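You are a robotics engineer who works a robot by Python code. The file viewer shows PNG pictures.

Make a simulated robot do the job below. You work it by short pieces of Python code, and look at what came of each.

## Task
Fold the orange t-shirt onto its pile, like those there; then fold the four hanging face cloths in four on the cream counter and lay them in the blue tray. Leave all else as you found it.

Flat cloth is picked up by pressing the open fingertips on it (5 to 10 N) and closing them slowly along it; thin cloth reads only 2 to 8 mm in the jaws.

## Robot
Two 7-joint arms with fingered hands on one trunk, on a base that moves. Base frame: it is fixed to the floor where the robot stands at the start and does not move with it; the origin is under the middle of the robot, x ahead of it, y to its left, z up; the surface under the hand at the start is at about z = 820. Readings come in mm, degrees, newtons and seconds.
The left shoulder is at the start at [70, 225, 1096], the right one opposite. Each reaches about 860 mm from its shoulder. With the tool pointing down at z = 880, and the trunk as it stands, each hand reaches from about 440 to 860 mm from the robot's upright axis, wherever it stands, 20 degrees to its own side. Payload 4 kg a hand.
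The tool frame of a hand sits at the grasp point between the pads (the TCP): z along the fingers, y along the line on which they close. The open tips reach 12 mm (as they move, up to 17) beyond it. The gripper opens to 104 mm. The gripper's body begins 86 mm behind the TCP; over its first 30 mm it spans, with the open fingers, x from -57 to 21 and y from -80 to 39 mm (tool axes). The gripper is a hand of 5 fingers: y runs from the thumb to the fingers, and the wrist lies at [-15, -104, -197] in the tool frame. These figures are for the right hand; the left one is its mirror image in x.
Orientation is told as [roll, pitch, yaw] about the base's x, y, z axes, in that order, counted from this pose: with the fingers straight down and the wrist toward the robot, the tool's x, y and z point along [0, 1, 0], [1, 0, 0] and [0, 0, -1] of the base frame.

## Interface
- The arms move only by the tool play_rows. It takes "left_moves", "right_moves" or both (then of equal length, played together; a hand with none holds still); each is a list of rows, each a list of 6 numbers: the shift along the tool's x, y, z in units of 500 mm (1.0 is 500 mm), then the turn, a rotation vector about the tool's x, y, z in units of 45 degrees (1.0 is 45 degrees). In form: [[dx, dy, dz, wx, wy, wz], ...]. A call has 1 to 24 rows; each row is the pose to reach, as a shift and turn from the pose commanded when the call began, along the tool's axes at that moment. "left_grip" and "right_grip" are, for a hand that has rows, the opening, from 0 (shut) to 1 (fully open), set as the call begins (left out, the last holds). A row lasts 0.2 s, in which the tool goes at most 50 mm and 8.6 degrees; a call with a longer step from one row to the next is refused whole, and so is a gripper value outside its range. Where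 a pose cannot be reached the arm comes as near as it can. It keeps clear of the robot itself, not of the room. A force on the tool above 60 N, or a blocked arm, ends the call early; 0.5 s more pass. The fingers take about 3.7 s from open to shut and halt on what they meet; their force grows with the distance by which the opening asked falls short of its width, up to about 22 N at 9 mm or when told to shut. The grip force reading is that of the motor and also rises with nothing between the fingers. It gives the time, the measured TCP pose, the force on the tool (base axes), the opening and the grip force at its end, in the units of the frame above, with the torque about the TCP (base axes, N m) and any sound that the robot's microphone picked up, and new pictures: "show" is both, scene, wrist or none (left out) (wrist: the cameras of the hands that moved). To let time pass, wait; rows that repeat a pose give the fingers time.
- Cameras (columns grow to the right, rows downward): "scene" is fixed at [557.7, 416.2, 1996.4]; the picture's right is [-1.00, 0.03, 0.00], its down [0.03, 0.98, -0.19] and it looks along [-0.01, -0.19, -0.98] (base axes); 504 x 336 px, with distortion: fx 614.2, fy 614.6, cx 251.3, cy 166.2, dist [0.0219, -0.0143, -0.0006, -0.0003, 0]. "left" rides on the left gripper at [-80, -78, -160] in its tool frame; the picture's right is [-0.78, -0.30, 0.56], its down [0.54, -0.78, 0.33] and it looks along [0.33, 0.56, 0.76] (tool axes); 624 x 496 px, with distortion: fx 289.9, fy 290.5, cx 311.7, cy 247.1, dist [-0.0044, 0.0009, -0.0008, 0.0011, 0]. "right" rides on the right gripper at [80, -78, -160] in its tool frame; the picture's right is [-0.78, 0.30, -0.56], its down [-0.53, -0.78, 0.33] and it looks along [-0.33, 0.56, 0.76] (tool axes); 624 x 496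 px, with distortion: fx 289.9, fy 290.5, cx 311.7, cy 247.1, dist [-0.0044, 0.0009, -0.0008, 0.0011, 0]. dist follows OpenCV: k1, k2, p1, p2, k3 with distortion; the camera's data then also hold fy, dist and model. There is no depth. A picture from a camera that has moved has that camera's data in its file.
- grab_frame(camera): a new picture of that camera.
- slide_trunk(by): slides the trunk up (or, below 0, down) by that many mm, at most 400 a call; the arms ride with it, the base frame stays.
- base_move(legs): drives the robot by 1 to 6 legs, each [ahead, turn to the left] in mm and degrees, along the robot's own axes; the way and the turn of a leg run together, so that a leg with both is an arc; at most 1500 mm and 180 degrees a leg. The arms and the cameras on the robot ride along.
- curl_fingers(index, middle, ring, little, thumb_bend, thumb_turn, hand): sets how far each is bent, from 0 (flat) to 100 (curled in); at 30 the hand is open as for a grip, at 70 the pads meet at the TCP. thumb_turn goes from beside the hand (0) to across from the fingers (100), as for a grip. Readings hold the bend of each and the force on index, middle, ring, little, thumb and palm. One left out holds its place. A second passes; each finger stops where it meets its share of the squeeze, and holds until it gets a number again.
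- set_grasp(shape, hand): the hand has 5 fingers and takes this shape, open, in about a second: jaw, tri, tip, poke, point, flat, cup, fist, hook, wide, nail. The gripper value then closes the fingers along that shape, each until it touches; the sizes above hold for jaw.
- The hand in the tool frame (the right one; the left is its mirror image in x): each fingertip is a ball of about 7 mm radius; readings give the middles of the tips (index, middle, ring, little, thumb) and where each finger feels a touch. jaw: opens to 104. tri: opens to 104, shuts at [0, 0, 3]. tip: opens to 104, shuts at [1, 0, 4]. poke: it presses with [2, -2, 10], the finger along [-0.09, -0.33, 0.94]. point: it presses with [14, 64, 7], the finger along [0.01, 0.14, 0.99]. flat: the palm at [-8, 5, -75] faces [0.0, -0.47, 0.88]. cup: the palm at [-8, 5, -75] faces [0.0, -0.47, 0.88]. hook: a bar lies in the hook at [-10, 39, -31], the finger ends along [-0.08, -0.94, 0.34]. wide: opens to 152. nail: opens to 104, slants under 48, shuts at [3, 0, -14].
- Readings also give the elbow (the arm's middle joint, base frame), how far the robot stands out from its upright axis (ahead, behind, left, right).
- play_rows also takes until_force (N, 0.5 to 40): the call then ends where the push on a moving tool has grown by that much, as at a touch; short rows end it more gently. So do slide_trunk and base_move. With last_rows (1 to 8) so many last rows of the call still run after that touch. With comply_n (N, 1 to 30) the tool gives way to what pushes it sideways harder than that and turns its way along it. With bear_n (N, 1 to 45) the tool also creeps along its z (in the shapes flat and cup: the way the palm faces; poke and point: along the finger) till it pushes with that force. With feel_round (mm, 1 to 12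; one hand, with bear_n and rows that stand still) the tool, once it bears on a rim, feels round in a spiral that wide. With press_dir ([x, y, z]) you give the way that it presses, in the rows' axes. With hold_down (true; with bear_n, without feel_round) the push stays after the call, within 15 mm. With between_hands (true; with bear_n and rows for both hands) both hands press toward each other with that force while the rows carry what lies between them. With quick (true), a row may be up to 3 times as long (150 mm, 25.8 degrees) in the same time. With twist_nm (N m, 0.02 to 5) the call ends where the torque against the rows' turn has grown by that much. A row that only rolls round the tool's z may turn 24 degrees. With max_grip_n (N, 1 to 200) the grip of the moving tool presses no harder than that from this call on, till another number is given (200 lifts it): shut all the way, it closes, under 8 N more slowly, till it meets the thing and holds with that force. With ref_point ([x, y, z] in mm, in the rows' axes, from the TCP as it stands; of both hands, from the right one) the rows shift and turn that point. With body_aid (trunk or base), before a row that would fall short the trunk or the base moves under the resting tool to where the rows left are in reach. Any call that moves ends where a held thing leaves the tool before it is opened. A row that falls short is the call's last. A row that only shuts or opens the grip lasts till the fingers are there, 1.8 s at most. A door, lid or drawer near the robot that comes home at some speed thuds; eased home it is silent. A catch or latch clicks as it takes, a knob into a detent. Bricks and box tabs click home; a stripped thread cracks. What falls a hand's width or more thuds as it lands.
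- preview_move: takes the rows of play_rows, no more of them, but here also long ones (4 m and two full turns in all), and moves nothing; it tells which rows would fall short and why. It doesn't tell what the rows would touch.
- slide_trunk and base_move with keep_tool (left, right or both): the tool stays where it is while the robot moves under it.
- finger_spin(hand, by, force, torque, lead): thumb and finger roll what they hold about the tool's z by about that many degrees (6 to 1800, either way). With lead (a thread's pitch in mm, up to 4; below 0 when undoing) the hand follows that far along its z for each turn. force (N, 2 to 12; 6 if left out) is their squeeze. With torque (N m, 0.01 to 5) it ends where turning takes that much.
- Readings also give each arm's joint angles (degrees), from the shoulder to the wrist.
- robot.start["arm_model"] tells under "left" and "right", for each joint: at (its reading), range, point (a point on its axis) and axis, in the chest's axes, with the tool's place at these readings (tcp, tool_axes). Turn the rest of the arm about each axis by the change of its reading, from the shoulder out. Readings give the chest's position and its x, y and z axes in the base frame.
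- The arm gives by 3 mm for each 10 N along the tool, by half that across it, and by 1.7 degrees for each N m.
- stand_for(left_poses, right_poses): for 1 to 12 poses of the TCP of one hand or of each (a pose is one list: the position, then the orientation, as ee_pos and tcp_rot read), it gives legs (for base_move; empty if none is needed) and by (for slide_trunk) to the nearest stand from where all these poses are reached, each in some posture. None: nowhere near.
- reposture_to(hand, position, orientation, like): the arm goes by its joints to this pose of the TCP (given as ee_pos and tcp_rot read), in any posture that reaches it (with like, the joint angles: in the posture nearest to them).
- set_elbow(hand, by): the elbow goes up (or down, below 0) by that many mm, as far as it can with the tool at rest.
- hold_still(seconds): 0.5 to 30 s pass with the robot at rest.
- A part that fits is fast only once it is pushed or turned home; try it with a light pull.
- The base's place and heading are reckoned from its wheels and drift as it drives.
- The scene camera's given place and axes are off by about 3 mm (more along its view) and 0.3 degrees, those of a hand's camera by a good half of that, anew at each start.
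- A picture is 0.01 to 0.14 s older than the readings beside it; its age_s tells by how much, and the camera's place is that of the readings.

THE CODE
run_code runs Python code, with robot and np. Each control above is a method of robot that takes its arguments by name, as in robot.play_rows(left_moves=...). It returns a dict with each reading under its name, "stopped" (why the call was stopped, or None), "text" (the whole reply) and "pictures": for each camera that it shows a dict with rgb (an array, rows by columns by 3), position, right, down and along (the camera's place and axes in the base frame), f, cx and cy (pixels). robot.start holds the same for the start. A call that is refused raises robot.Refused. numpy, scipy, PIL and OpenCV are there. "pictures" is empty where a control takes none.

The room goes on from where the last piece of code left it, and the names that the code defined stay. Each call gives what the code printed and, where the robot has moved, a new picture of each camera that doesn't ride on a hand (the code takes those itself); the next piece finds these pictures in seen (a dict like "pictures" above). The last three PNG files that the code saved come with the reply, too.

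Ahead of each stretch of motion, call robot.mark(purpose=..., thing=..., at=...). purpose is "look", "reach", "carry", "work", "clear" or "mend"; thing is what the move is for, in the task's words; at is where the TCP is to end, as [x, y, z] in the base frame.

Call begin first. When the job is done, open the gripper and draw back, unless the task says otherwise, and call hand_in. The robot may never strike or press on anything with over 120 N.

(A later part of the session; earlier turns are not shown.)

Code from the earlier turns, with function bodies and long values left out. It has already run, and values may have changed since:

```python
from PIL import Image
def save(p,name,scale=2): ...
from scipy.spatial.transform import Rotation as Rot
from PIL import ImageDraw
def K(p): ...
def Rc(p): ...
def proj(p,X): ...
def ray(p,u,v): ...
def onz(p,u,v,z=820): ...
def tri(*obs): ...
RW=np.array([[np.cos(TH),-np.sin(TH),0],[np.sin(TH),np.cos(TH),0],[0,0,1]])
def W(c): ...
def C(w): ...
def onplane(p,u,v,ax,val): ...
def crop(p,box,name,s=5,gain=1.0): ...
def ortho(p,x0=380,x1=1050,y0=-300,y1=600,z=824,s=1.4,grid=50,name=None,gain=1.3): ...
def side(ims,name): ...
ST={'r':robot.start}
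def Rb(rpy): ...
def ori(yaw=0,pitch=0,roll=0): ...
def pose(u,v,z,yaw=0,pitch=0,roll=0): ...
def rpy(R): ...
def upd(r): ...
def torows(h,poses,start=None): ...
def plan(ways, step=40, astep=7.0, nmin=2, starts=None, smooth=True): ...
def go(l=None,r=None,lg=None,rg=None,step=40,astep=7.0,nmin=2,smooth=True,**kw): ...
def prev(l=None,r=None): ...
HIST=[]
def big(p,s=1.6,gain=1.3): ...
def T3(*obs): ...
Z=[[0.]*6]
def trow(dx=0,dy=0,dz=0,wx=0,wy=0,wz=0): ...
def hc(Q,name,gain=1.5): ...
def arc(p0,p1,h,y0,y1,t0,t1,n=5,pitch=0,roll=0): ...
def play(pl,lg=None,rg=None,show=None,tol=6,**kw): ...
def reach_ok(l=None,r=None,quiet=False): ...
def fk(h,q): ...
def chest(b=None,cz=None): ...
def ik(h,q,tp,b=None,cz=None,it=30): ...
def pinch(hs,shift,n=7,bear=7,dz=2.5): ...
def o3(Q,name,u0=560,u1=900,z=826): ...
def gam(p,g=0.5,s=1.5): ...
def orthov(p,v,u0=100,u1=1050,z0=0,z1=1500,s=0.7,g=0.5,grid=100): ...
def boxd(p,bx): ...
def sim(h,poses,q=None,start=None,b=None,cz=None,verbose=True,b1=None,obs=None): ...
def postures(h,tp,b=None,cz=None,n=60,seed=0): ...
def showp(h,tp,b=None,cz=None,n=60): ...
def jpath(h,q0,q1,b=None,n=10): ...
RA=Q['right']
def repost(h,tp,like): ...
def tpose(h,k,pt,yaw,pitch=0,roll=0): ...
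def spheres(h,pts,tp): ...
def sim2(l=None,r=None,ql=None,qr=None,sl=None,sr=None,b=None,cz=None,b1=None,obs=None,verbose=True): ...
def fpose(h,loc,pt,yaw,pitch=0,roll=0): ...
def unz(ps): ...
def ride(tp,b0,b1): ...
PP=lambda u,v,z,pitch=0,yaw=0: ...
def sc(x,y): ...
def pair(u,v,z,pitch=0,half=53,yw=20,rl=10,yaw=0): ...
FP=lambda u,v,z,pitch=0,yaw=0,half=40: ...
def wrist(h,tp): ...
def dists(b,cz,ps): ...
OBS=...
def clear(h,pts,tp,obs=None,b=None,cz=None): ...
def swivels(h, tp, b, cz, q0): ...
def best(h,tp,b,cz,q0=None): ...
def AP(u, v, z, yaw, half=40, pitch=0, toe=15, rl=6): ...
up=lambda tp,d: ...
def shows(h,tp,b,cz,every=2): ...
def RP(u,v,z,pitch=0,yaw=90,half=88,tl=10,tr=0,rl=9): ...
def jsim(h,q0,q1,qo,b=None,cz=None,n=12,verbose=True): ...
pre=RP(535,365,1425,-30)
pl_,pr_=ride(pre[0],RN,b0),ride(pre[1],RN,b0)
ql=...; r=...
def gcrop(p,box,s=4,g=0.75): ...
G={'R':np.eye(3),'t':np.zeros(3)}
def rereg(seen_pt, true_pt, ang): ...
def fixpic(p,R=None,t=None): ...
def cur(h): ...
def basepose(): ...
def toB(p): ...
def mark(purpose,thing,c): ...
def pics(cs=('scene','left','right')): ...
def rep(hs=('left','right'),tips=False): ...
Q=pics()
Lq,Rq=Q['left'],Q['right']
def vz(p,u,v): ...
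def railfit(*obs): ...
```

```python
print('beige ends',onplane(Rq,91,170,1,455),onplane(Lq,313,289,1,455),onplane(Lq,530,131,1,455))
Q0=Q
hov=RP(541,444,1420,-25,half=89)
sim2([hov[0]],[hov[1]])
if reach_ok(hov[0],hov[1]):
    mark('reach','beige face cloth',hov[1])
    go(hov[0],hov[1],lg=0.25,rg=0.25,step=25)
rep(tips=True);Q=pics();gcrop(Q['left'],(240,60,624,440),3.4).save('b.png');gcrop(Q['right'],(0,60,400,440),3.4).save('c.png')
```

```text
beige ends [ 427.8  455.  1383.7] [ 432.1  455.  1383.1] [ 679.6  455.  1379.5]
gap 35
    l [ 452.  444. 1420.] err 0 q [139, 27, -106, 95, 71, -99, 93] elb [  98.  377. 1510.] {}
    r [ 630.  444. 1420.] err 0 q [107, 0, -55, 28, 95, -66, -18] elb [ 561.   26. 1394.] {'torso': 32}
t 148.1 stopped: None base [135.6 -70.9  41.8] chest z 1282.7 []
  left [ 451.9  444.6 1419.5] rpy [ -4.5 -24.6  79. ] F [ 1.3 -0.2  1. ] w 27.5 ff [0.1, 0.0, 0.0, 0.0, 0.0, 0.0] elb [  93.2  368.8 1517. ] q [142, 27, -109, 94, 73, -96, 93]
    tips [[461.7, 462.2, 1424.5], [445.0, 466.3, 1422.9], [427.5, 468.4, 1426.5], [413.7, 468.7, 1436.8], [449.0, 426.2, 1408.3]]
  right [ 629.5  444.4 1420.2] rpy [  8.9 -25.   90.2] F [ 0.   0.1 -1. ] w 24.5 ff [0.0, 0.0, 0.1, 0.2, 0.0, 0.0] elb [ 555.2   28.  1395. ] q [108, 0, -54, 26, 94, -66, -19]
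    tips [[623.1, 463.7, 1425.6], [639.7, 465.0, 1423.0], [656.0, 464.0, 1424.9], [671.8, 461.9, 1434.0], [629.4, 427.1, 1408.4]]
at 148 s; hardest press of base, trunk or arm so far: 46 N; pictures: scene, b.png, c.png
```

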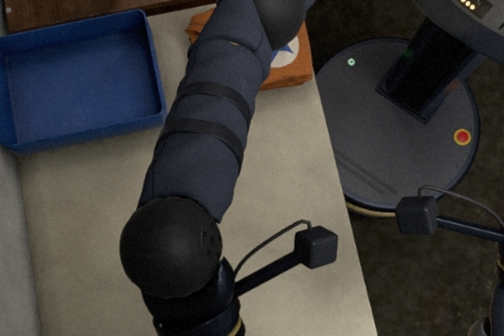

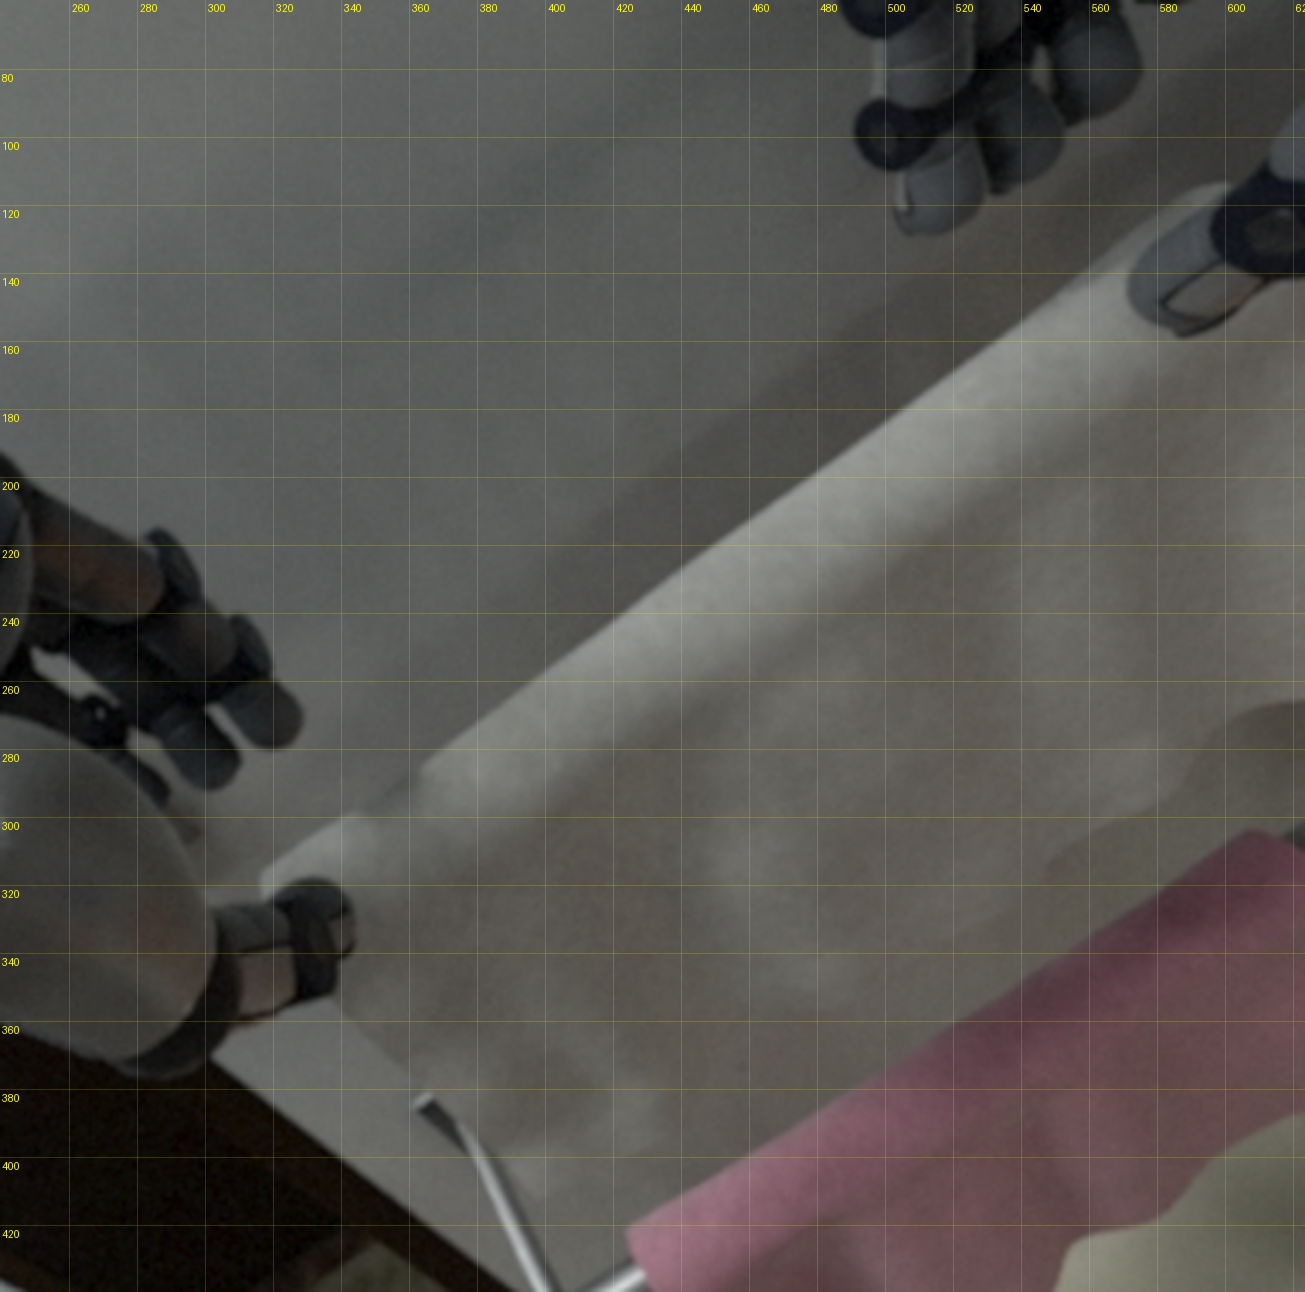

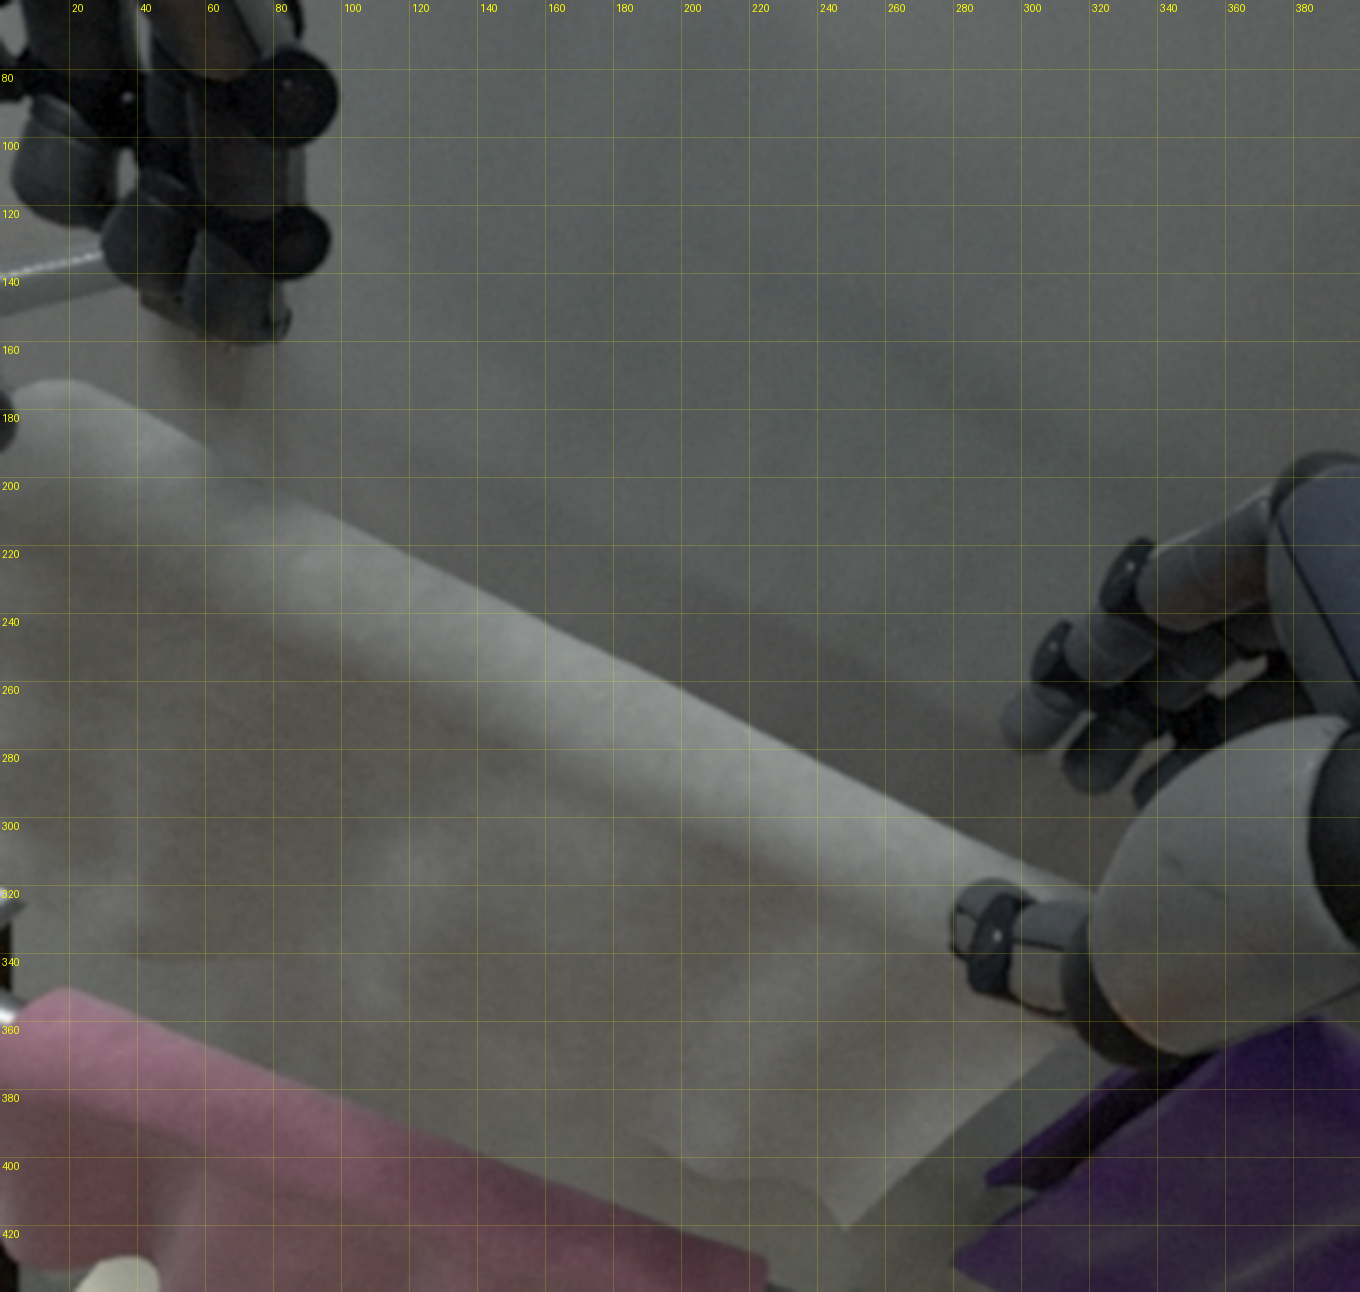

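```python
from scipy.ndimage import map_coordinates,gaussian_filter
def edge(p,a,b,w=4,n=40):
    im=gaussian_filter(np.log(p['rgb'].astype(float)+8),(0.7,0.7,0));a=np.array(a,float);b=np.array(b,float);d=(b-a)/np.linalg.norm(b-a);nn=np.array([-d[1],d[0]]);s=np.arange(-w,w+.01,.25);pts=[];ts=np.linspace(0,1,n)
    for t in ts:
        c=a+(b-a)*t;xy=c[None,None]+s[:,None,None]*nn+np.arange(-2,3)[None,:,None]*d
        v=np.stack([map_coordinates(im[...,k],[xy[...,1],xy[...,0]],order=1).mean(1) for k in range(3)],1);g=np.linalg.norm(np.gradient(v,axis=0),axis=1)**2
        k=g.argmax();m=np.abs(s-s[k])<=1.5;pts.append((g[m]*s[m]).sum()/g[m].sum())
    pts=np.array(pts);ok=np.ones(n,bool)
    for _ in range(3):
        co=np.polyfit(ts[ok],pts[ok],1);res=pts-np.polyval(co,ts);ok=np.abs(res)<max(0.4,1.5*res[ok].std())
    return a+nn*np.polyval(co,0),b+nn*np.polyval(co,1)
def tang(p,a,b,u,R=10.5,w=4):
    a,b=edge(p,a,b,w);o,d1=ray(p,*a);_,d2=ray(p,*b);n=C(np.cross(d1,d2));n/=np.linalg.norm(n[1:]);o=C(o)
    if n[2]<0:n=-n
    return n[1:],n@o-n[0]*u-R
def railc(obs,u,R=10.5):
    A=[];bb=[]
    for p,a,b in obs:
        n,c=tang(p,a,b,u,R);A.append(n);bb.append(c)
    return np.linalg.lstsq(np.array(A),np.array(bb),rcond=None)[0]
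oL=[(Q0['left'],(335,256),(495,135)),(Q['left'],(370,280),(550,147))];oR=[(Q0['right'],(115,166),(285,259)),(Q['right'],(95,210),(290,308))]
for u in (455,545,635): print(u,railc(oL,u),railc(oR,u))
print('ends')
print(T3((Q0['left'],309,278),(Q['left'],317,317)),T3((Q0['left'],525,124),(Q['left'],598,113)),T3((Q0['right'],104,162),(Q['right'],17,171.5)))
print(T3((Q0['right'],263.5,372),(Q['right'],248,421)),T3((Q0['right'],289,382.5),(Q['right'],279.5,431)))
```

```text
455 [ 456.1 1384.5] [ 456.3 1383.5]
545 [ 455.9 1385.1] [ 455.4 1384.1]
635 [ 455.7 1385.7] [ 454.5 1384.7]
ends
(array([ 434.5,  470.6, 1386.9]), [1.2, 1.2]) (array([ 701.6,  485.2, 1372.2]), [1.3, 1.3]) (array([ 432.8,  461.8, 1392.4]), [0.6, 0.6])
(array([ 659.9,  441.6, 1258.3]), [0.5, 0.5]) (array([ 695.6,  445.6, 1254.3]), [0.5, 0.5])
at 148 s; hardest press of base, trunk or arm so far: 46 N; pictures: none, as the robot has not moved
```

```python
def railpose(u,vc,zc,up=0,pitch=-25,half=91,**k):
    a=np.radians(-pitch);d=3.3+up
    return RP(u,vc-d*np.sin(a),zc+d*np.cos(a),pitch,half=half,**k)
g=railpose(548,456,1382);g0=railpose(548,456,1382,up=22)
mark('reach','beige face cloth',g[1])
if reach_ok([g0[0],g[0]],[g0[1],g[1]]):
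    go(g0[0],g0[1],lg=0.31,rg=0.31,nmin=2)
    go(g[0],g[1],step=10,until_force=6)
rep(tips=True);Q=pics();side([gcrop(Q['left'],(240,60,624,440),2.4),gcrop(Q['right'],(0,60,384,440),2.4)],'b.png')
```

```text
t 150.6 stopped: None base [135.7 -71.   41.8] chest z 1282.6 []
  left [ 457.2  454.6 1385. ] rpy [ -4.  -24.6  78.8] F [0.4 0.1 0.3] w 32.3 ff [0.1, 0.0, 0.1, 0.1, 0.1, 0.0] elb [  98.3  377.9 1506. ] q [139, 27, -111, 97, 71, -94, 97]
    tips [[467.6, 474.9, 1391.0], [451.3, 478.9, 1389.9], [434.2, 482.7, 1392.6], [418.8, 482.5, 1403.6], [453.2, 433.8, 1372.9]]
  right [ 639.5  454.8 1384.7] rpy [  8.9 -24.9  89.6] F [-1.   0.2  0.2] w 29.9 ff [0.0, 0.0, 0.0, 0.0, 0.0, 0.0] elb [ 562.9   30.3 1373. ] q [104, 0, -54, 29, 93, -63, -20]
    tips [[632.9, 476.8, 1391.8], [650.0, 479.3, 1389.5], [666.6, 477.1, 1391.1], [684.2, 474.9, 1399.6], [638.2, 434.4, 1371.4]]
at 151 s; hardest press of base, trunk or arm so far: 46 N; pictures: scene, b.png
```

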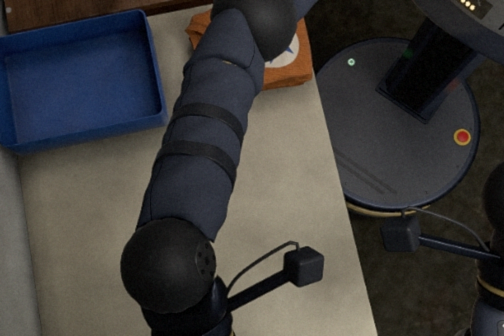

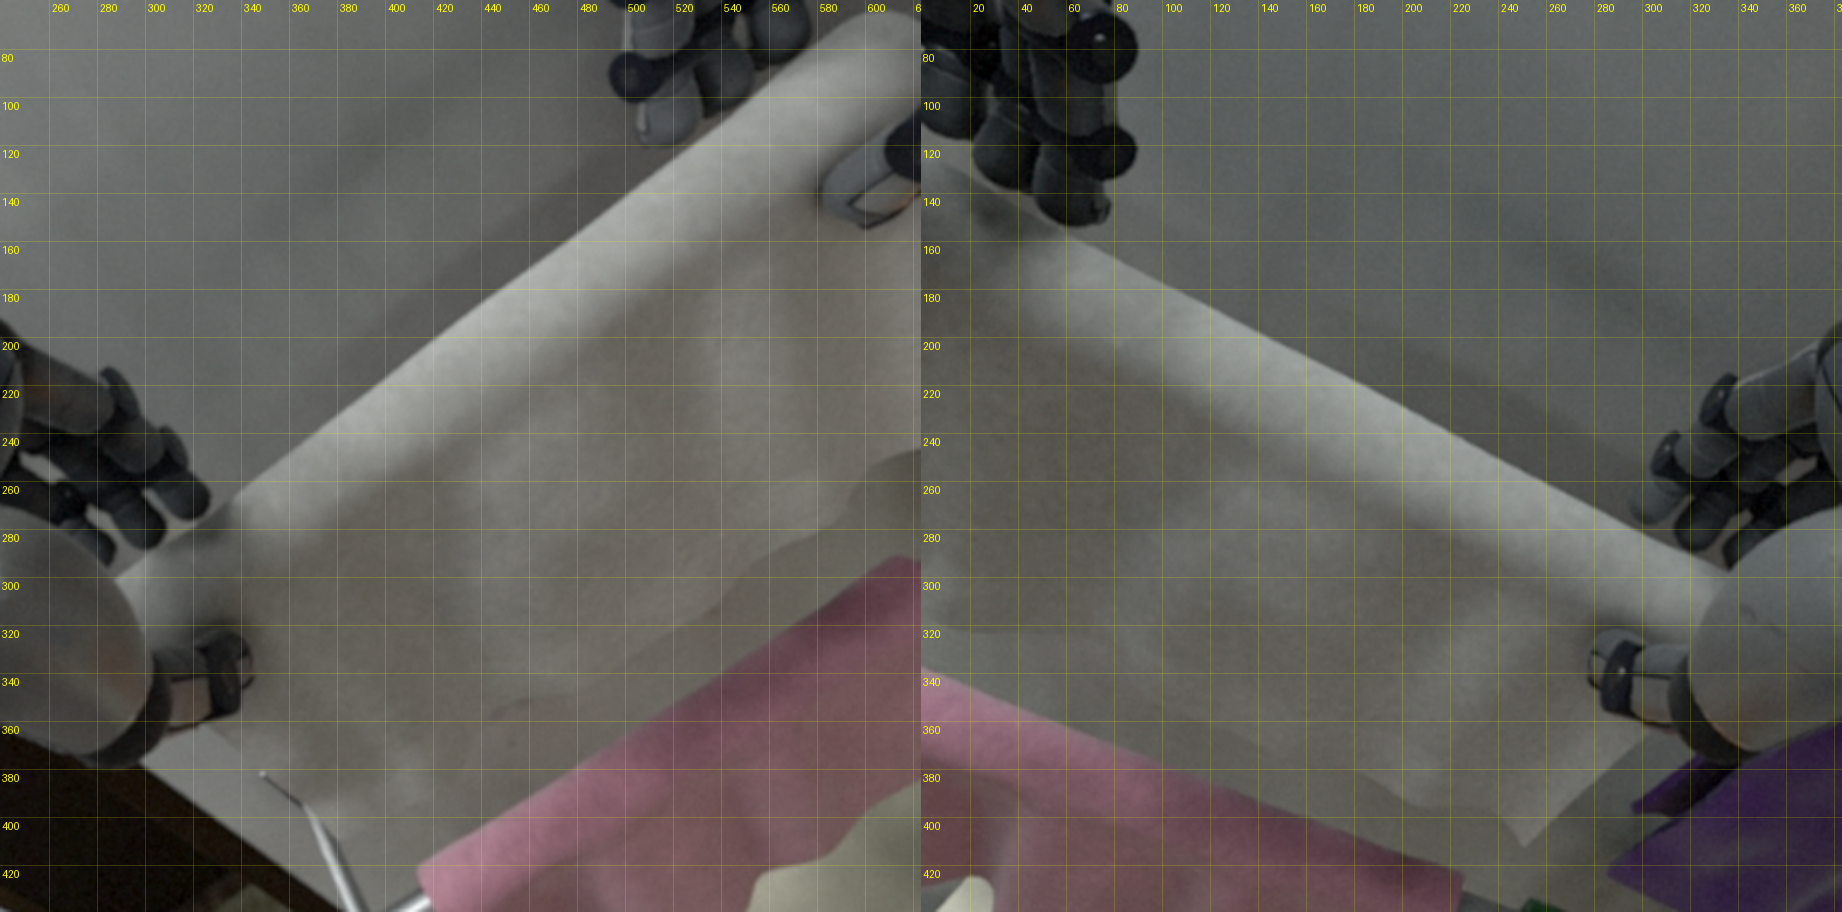

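```python
mark('work','beige face cloth',g[1])
r=upd(robot.play_rows(left_moves=Z*2,right_moves=Z*2,left_grip=0.0,right_grip=0.0,max_grip_n=7))
rep(tips=True);print(r['left_finger_force'],r['right_finger_force'],r['left_bend'],r['right_bend']);Q=pics();side([gcrop(Q['left'],(240,60,624,440),2.4),gcrop(Q['right'],(0,60,384,440),2.4)],'b.png')
```

```text
t 152.6 stopped: None base [135.6 -70.9  41.8] chest z 1282.6 []
  left [ 456.5  455.6 1385.4] rpy [ -4.1 -24.6  78.9] F [-0.5  1.3  2.3] w 12.2 ff [0.0, 0.0, 0.0, 0.0, 0.0, 0.0] elb [  97.4  378.1 1507. ] q [139, 27, -111, 97, 71, -94, 96]
    tips [[466.1, 471.3, 1388.9], [448.8, 473.3, 1386.2], [430.7, 470.2, 1387.2], [414.7, 469.0, 1396.8], [454.7, 442.4, 1375.7]]
  right [ 638.8  455.4 1386.7] rpy [  8.7 -25.1  89.9] F [-1.4  2.7  1.7] w 5.4 ff [0.0, 0.0, 0.1, 0.1, 0.0, 0.0] elb [ 562.9   30.3 1374. ] q [104, 0, -54, 28, 93, -63, -20]
    tips [[631.7, 470.8, 1388.1], [649.7, 471.8, 1386.4], [666.7, 470.7, 1388.2], [683.1, 459.0, 1395.0], [639.1, 441.5, 1374.9]]
6.9 6.6 [61.0, 64.0, 68.0, 70.0, 65.0, 100.0] [63.0, 64.0, 64.0, 71.0, 69.0, 100.0]
at 153 s; hardest press of base, trunk or arm so far: 46 N; pictures: scene, b.png
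```

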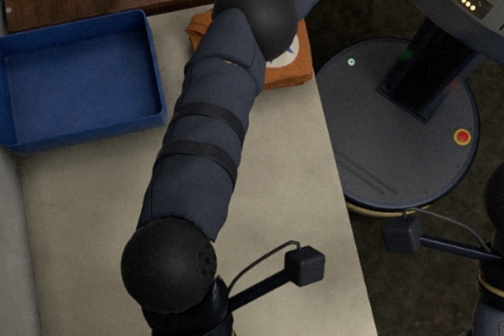

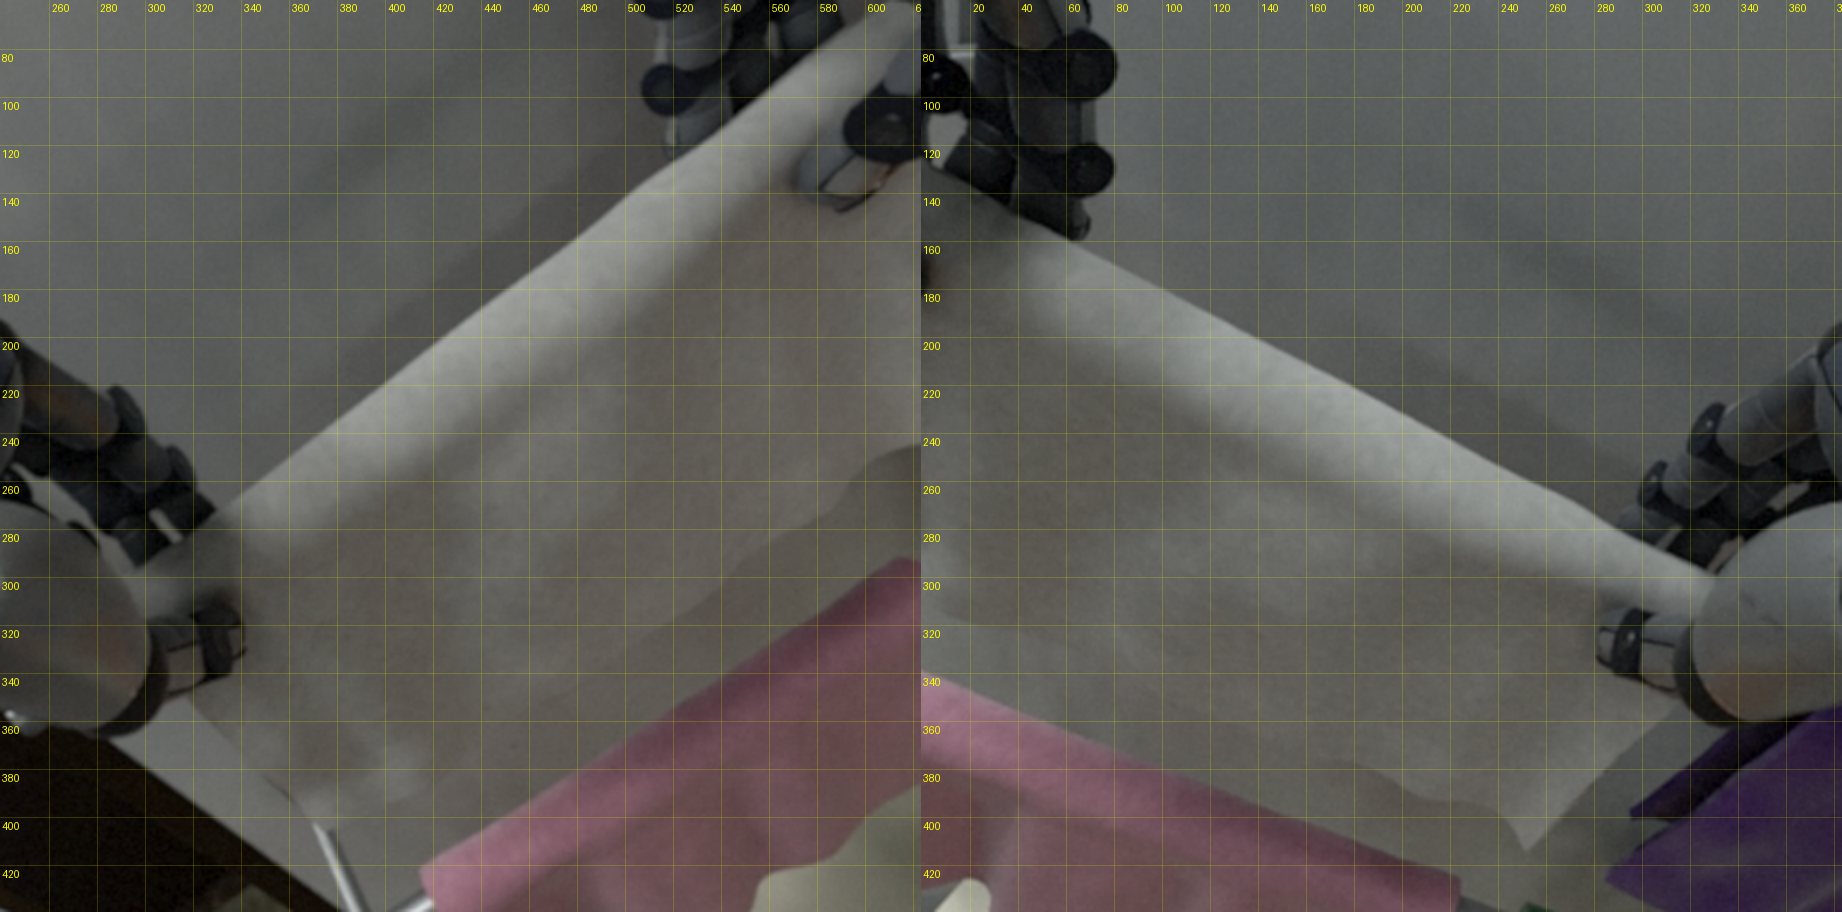

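```python
hs=[1.5,3,4.5,6,7.2,8.4,9.5,10.5,11.4,12.2,13,13.8,14.6,15.6,17,19]
rows=[trow(dz=-x) for x in hs]
r=upd(robot.play_rows(left_moves=rows,right_moves=rows,left_grip=0.0,right_grip=0.0,max_grip_n=11))
rep(tips=True);print(r['left_finger_force'],r['right_finger_force'],r['left_bend'],r['right_bend']);Q=pics();side([gcrop(Q['left'],(240,60,624,440),2.4),gcrop(Q['right'],(0,60,384,440),2.4)],'b.png')
```

```text
t 156.3 stopped: None base [135.7 -71.   41.8] chest z 1282.6 []
  left [ 454.4  446.3 1402.4] rpy [ -4.  -24.6  78.8] F [1.6 1.4 0.7] w 10.5 ff [0.0, 0.0, 0.0, 0.0, 0.1, 0.0] elb [  97.2  373.  1512. ] q [140, 27, -110, 96, 72, -96, 95]
    tips [[462.4, 456.8, 1405.1], [446.2, 460.7, 1403.3], [429.3, 457.0, 1403.0], [412.6, 459.8, 1413.8], [455.2, 439.9, 1399.1]]
  right [ 642.7  446.4 1402.6] rpy [  8.9 -25.   89.6] F [-0.4  2.2 -2.4] w 5.4 ff [0.0, 0.0, 0.0, 0.0, 0.1, 0.1] elb [ 559.3   28.1 1385. ] q [106, 0, -53, 26, 93, -65, -21]
    tips [[636.5, 455.1, 1402.8], [653.1, 457.8, 1402.7], [669.8, 455.1, 1403.4], [686.9, 449.9, 1410.8], [641.7, 439.0, 1396.7]]
11.1 11.3 [67.0, 67.0, 71.0, 70.0, 67.0, 100.0] [69.0, 69.0, 70.0, 71.0, 68.0, 100.0]
at 157 s; hardest press of base, trunk or arm so far: 46 N; pictures: scene, b.png
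```

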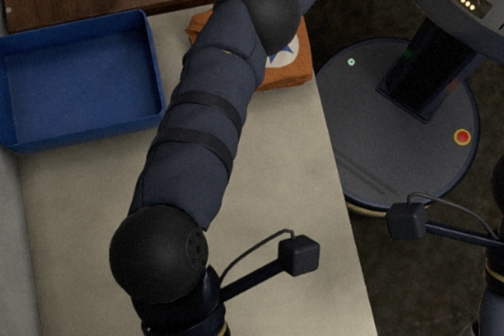

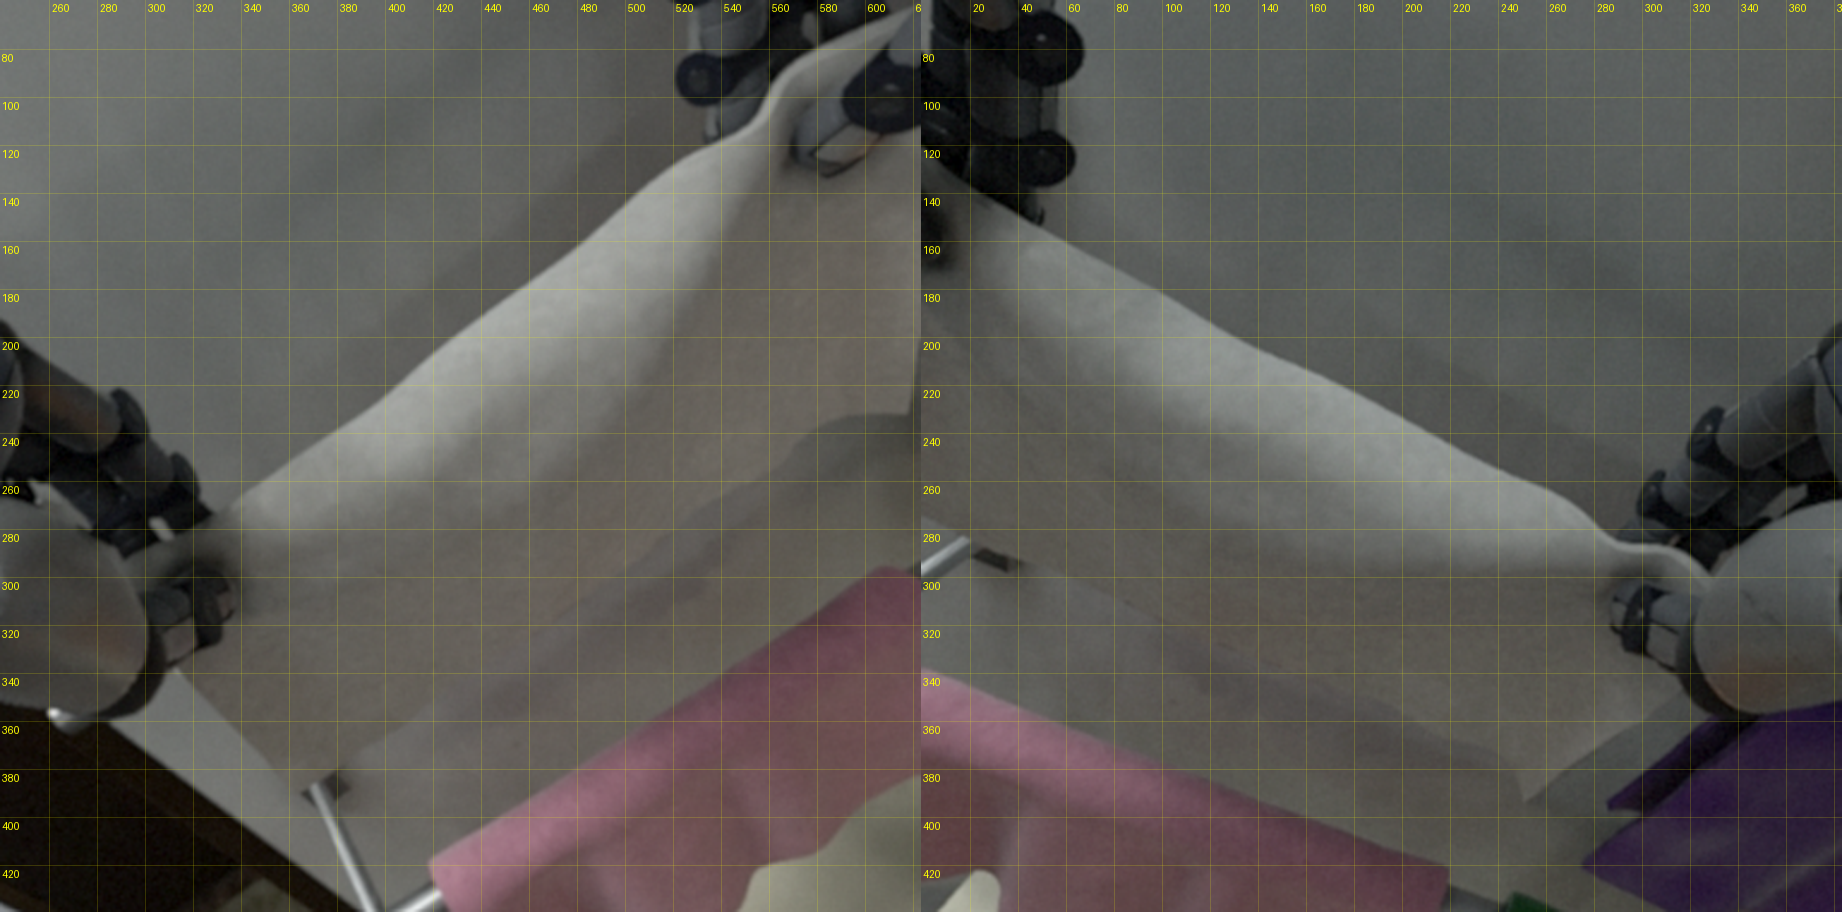

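```python
def along(c,yaw,d,side=0): a=np.radians(yaw);return (c[0]+d*np.cos(a)-side*np.sin(a),c[1]+d*np.sin(a)+side*np.cos(a))
HF=93;YL=35;FIN=(571,186)
off=[RP(548,425,1440,-25,half=HF),RP(550,320,1440,-28,85,half=HF)]
down=[RP(600,290,1200,-32,55,half=HF),RP(*along(FIN,YL,140),965,-35,YL,half=HF)]
lay=[RP(*along(FIN,YL,125),928,-35,YL,half=HF),RP(*along(FIN,YL,60),868,-38,YL,half=HF),RP(*FIN,840,-40,YL,half=HF)]
l,r_=unz(off+down+lay);sim2(l,r_)
l,r_=unz(off)
if reach_ok(l,r_):
    mark('carry','beige face cloth',r_[-1])
    go(l,r_,step=22,lg=0,rg=0,max_grip_n=200)
rep();Q=pics();side([gam(Q['left'],0.75,1.45),gam(Q['right'],0.75,1.45)],'a.png')
```

```text
gap 45
    l [ 455.  425. 1440.] err 0 q [143, 24, -107, 92, 76, -98, 92] elb [ 101.  356. 1527.] {}
    r [ 641.  425. 1440.] err 0 q [109, 2, -52, 27, 94, -69, -19] elb [ 563.   18. 1404.] {'torso': 33}
gap 45
    l [ 457.  328. 1440.] err 0 q [147, 18, -102, 100, 80, -103, 100] elb [ 115.  323. 1549.] {}
    r [ 643.  312. 1440.] err 0 q [100, 27, -52, 73, 90, -68, 6] elb [ 648. -100. 1349.] {}
gap 38
    l [ 524.  343. 1200.] err 0 q [123, 25, -119, 123, 37, -76, 115] elb [ 150.  409. 1444.] {}
    r [ 676.  237. 1200.] err 0 q [71, 52, -62, 118, 36, -55, 59] elb [ 659. -238. 1220.] {'fan': 12}
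gap 42
    l [632. 342. 965.] err 0 q [90, 13, -131, 90, -7, -53, 129] elb [ 238.  406. 1270.] {}
    r [739. 190. 965.] err 0 q [37, 48, -63, 106, -17, -51, 90] elb [ 605. -268. 1103.] {'fan': 7}
gap 45
    l [620. 334. 928.] err 1 q [85, 13, -132, 89, -12, -55, 131] elb [ 239.  403. 1242.] {}
    r [727. 182. 928.] err 0 q [33, 47, -63, 104, -24, -50, 95] elb [ 592. -273. 1087.] {}
gap 45
    l [567. 297. 868.] err 0 q [76, 13, -135, 92, -22, -68, 134] elb [ 230.  395. 1188.] {}
    r [673. 144. 868.] err 0 q [20, 46, -64, 104, -45, -52, 107] elb [ 556. -301. 1059.] {}
gap 45
    l [518. 262. 840.] err 0 q [69, 13, -138, 96, -28, -79, 134] elb [ 220.  387. 1154.] {}
    r [624. 110. 840.] err 0 q [12, 46, -66, 106, -58, -57, 114] elb [ 530. -324. 1048.] {}
t 158.9 stopped: None base [135.7 -71.   41.8] chest z 1283.3 []
  left [ 458.2  328.1 1440.1] rpy [ -3.8 -27.1  73.9] F [1.2 0.7 1.1] w 5.4 ff [0.0, 0.1, 0.0, 0.1, 0.0, 0.0] elb [ 116.7  323.5 1548. ] q [146, 18, -102, 99, 80, -103, 100]
  right [ 643.4  311.8 1439. ] rpy [  9.4 -28.1  84.9] F [-1.3  0.1 -1.3] w 0.7 ff [0.0, 0.0, 0.1, 0.0, 0.0, 0.0] elb [ 647.5 -102.7 1350. ] q [101, 28, -53, 72, 91, -67, 5]
at 159 s; hardest press of base, trunk or arm so far: 46 N; pictures: scene, a.png
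```

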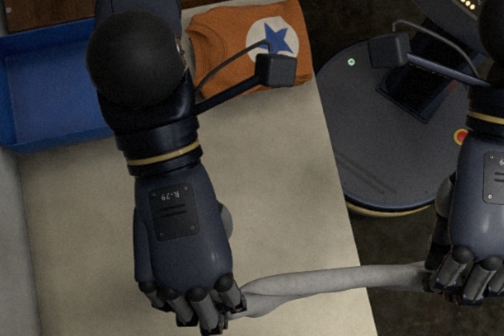

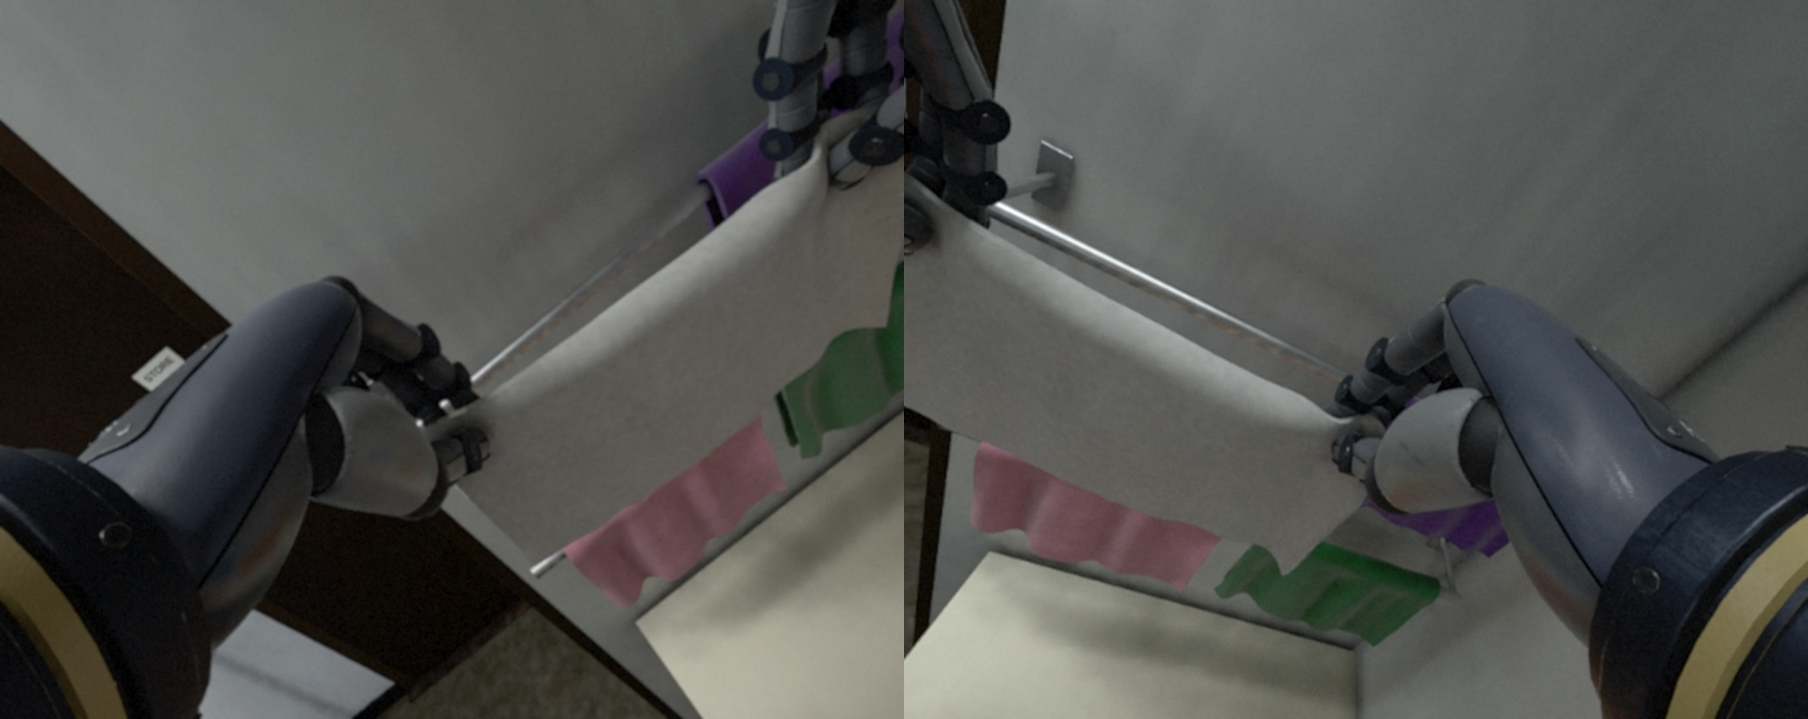

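```python
import inspect
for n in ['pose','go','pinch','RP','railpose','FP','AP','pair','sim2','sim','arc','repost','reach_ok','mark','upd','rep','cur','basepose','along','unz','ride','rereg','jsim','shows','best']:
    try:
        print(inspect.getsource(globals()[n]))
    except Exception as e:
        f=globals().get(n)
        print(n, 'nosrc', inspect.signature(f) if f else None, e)
print(OBS)
```

```text
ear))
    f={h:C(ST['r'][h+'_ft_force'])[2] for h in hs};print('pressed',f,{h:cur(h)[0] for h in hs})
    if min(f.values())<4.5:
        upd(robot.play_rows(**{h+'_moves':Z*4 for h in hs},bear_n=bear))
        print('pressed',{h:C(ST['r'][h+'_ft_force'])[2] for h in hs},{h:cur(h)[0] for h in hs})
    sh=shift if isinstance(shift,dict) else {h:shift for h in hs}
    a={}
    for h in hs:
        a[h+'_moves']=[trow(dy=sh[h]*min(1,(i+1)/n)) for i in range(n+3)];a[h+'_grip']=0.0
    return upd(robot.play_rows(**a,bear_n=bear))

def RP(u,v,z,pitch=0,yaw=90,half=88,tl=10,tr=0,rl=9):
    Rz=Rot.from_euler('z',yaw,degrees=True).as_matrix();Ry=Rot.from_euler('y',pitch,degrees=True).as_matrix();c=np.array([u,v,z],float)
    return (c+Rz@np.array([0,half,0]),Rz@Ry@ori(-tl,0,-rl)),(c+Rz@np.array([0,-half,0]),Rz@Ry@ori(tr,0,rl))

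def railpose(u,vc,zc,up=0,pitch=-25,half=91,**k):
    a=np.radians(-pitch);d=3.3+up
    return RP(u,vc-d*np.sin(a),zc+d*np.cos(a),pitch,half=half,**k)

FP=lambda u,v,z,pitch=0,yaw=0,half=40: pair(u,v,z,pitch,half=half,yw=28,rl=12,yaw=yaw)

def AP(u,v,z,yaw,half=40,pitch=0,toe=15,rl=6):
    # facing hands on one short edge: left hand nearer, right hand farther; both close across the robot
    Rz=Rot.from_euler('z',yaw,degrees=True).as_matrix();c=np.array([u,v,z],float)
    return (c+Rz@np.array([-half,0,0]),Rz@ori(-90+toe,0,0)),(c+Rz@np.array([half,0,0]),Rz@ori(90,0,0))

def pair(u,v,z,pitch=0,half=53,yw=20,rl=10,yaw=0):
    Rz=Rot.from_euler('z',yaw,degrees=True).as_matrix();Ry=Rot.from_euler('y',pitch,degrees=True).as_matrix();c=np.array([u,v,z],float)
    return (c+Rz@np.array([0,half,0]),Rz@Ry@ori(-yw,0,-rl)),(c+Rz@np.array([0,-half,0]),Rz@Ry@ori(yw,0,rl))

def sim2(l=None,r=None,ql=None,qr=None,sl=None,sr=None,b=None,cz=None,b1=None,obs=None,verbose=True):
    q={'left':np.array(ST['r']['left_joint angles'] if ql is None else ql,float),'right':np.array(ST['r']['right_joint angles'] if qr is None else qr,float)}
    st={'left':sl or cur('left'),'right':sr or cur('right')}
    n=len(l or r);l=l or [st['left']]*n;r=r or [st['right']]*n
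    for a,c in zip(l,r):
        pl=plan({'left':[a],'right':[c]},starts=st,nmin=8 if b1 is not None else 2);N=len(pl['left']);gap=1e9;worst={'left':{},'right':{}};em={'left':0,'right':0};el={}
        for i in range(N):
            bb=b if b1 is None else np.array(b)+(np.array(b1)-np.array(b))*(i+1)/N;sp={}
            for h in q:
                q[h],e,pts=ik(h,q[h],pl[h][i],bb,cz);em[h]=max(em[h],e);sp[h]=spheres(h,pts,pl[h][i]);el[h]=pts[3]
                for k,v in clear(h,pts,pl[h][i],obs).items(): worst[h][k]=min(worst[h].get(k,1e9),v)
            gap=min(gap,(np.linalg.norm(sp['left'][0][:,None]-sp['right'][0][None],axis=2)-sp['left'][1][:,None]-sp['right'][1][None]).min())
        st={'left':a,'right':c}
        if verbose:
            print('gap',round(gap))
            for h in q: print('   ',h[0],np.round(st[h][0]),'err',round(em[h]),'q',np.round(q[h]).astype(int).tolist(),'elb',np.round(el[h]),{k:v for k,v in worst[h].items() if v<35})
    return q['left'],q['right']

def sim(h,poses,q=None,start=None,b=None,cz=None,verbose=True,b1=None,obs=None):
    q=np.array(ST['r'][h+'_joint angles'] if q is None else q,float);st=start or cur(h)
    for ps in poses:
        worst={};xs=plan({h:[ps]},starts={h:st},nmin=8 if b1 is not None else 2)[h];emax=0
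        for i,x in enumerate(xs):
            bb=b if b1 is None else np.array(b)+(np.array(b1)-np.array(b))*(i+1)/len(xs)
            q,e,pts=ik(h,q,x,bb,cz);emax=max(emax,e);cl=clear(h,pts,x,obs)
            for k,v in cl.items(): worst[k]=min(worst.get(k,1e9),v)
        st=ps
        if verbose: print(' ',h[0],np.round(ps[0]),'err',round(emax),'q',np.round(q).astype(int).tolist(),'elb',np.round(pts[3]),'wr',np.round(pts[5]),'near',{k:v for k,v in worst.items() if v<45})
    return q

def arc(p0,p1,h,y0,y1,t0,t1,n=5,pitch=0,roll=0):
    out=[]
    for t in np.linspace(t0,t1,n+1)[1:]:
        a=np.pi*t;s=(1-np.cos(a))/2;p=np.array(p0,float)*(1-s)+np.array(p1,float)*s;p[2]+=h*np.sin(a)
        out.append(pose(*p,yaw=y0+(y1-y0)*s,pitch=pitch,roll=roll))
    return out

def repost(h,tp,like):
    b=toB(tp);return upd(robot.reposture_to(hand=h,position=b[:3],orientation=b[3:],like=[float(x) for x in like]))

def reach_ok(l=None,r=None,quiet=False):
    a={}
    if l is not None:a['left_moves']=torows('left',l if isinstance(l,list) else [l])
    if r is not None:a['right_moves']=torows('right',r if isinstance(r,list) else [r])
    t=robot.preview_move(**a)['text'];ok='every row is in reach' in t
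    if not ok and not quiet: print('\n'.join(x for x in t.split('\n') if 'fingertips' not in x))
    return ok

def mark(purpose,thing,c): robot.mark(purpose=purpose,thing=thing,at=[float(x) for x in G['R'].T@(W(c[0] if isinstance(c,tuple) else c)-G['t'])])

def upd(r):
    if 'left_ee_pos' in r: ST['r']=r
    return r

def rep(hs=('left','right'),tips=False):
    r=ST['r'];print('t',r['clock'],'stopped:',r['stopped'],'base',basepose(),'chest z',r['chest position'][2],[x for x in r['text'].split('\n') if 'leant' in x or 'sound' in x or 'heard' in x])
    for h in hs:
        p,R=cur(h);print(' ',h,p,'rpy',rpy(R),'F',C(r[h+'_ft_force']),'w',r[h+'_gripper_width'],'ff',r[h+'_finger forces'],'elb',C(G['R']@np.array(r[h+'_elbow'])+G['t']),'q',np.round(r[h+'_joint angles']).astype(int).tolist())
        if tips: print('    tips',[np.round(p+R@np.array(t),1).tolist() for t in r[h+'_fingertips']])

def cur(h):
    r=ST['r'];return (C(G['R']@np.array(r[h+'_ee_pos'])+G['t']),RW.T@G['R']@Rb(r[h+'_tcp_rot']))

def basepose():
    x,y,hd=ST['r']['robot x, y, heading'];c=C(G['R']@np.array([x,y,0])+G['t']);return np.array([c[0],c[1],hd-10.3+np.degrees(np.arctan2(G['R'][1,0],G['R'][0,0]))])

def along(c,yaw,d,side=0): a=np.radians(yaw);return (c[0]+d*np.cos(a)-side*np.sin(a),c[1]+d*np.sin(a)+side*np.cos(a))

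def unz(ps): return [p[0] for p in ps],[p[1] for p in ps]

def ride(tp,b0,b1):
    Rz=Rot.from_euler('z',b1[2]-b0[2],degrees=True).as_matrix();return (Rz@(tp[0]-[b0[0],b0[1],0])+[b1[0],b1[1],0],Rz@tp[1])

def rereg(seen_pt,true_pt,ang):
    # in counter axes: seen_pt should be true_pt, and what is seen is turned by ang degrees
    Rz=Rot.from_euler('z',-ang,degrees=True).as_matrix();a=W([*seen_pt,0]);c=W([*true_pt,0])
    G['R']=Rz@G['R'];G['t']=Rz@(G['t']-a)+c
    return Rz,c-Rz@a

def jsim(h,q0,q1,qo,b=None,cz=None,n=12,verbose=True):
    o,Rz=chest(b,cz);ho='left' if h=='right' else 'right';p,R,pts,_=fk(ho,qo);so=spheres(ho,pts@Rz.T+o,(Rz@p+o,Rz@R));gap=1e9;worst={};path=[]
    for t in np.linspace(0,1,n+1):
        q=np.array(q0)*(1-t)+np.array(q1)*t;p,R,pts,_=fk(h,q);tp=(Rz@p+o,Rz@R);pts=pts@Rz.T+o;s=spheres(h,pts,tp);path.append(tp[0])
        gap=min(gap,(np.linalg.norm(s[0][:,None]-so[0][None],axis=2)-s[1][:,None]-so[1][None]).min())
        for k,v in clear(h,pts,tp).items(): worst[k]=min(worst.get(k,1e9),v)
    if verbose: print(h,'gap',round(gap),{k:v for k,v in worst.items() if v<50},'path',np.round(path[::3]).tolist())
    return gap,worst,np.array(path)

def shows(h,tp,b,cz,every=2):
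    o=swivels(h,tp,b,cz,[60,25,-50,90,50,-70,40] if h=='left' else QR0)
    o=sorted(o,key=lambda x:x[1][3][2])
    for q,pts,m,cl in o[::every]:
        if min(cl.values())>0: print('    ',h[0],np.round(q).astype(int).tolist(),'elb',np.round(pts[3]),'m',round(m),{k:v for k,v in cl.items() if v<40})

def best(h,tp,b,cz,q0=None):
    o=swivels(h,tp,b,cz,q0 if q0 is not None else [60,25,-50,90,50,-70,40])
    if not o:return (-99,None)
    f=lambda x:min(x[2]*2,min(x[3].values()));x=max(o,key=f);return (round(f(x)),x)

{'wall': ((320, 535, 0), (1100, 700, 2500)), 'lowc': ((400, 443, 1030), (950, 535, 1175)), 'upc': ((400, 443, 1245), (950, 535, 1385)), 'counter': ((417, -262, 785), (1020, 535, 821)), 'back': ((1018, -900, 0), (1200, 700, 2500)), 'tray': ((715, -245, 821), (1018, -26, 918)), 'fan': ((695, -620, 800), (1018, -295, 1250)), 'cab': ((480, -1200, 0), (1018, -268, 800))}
at 159 s; hardest press of base, trunk or arm so far: 46 N; pictures: none, as the robot has not moved
```

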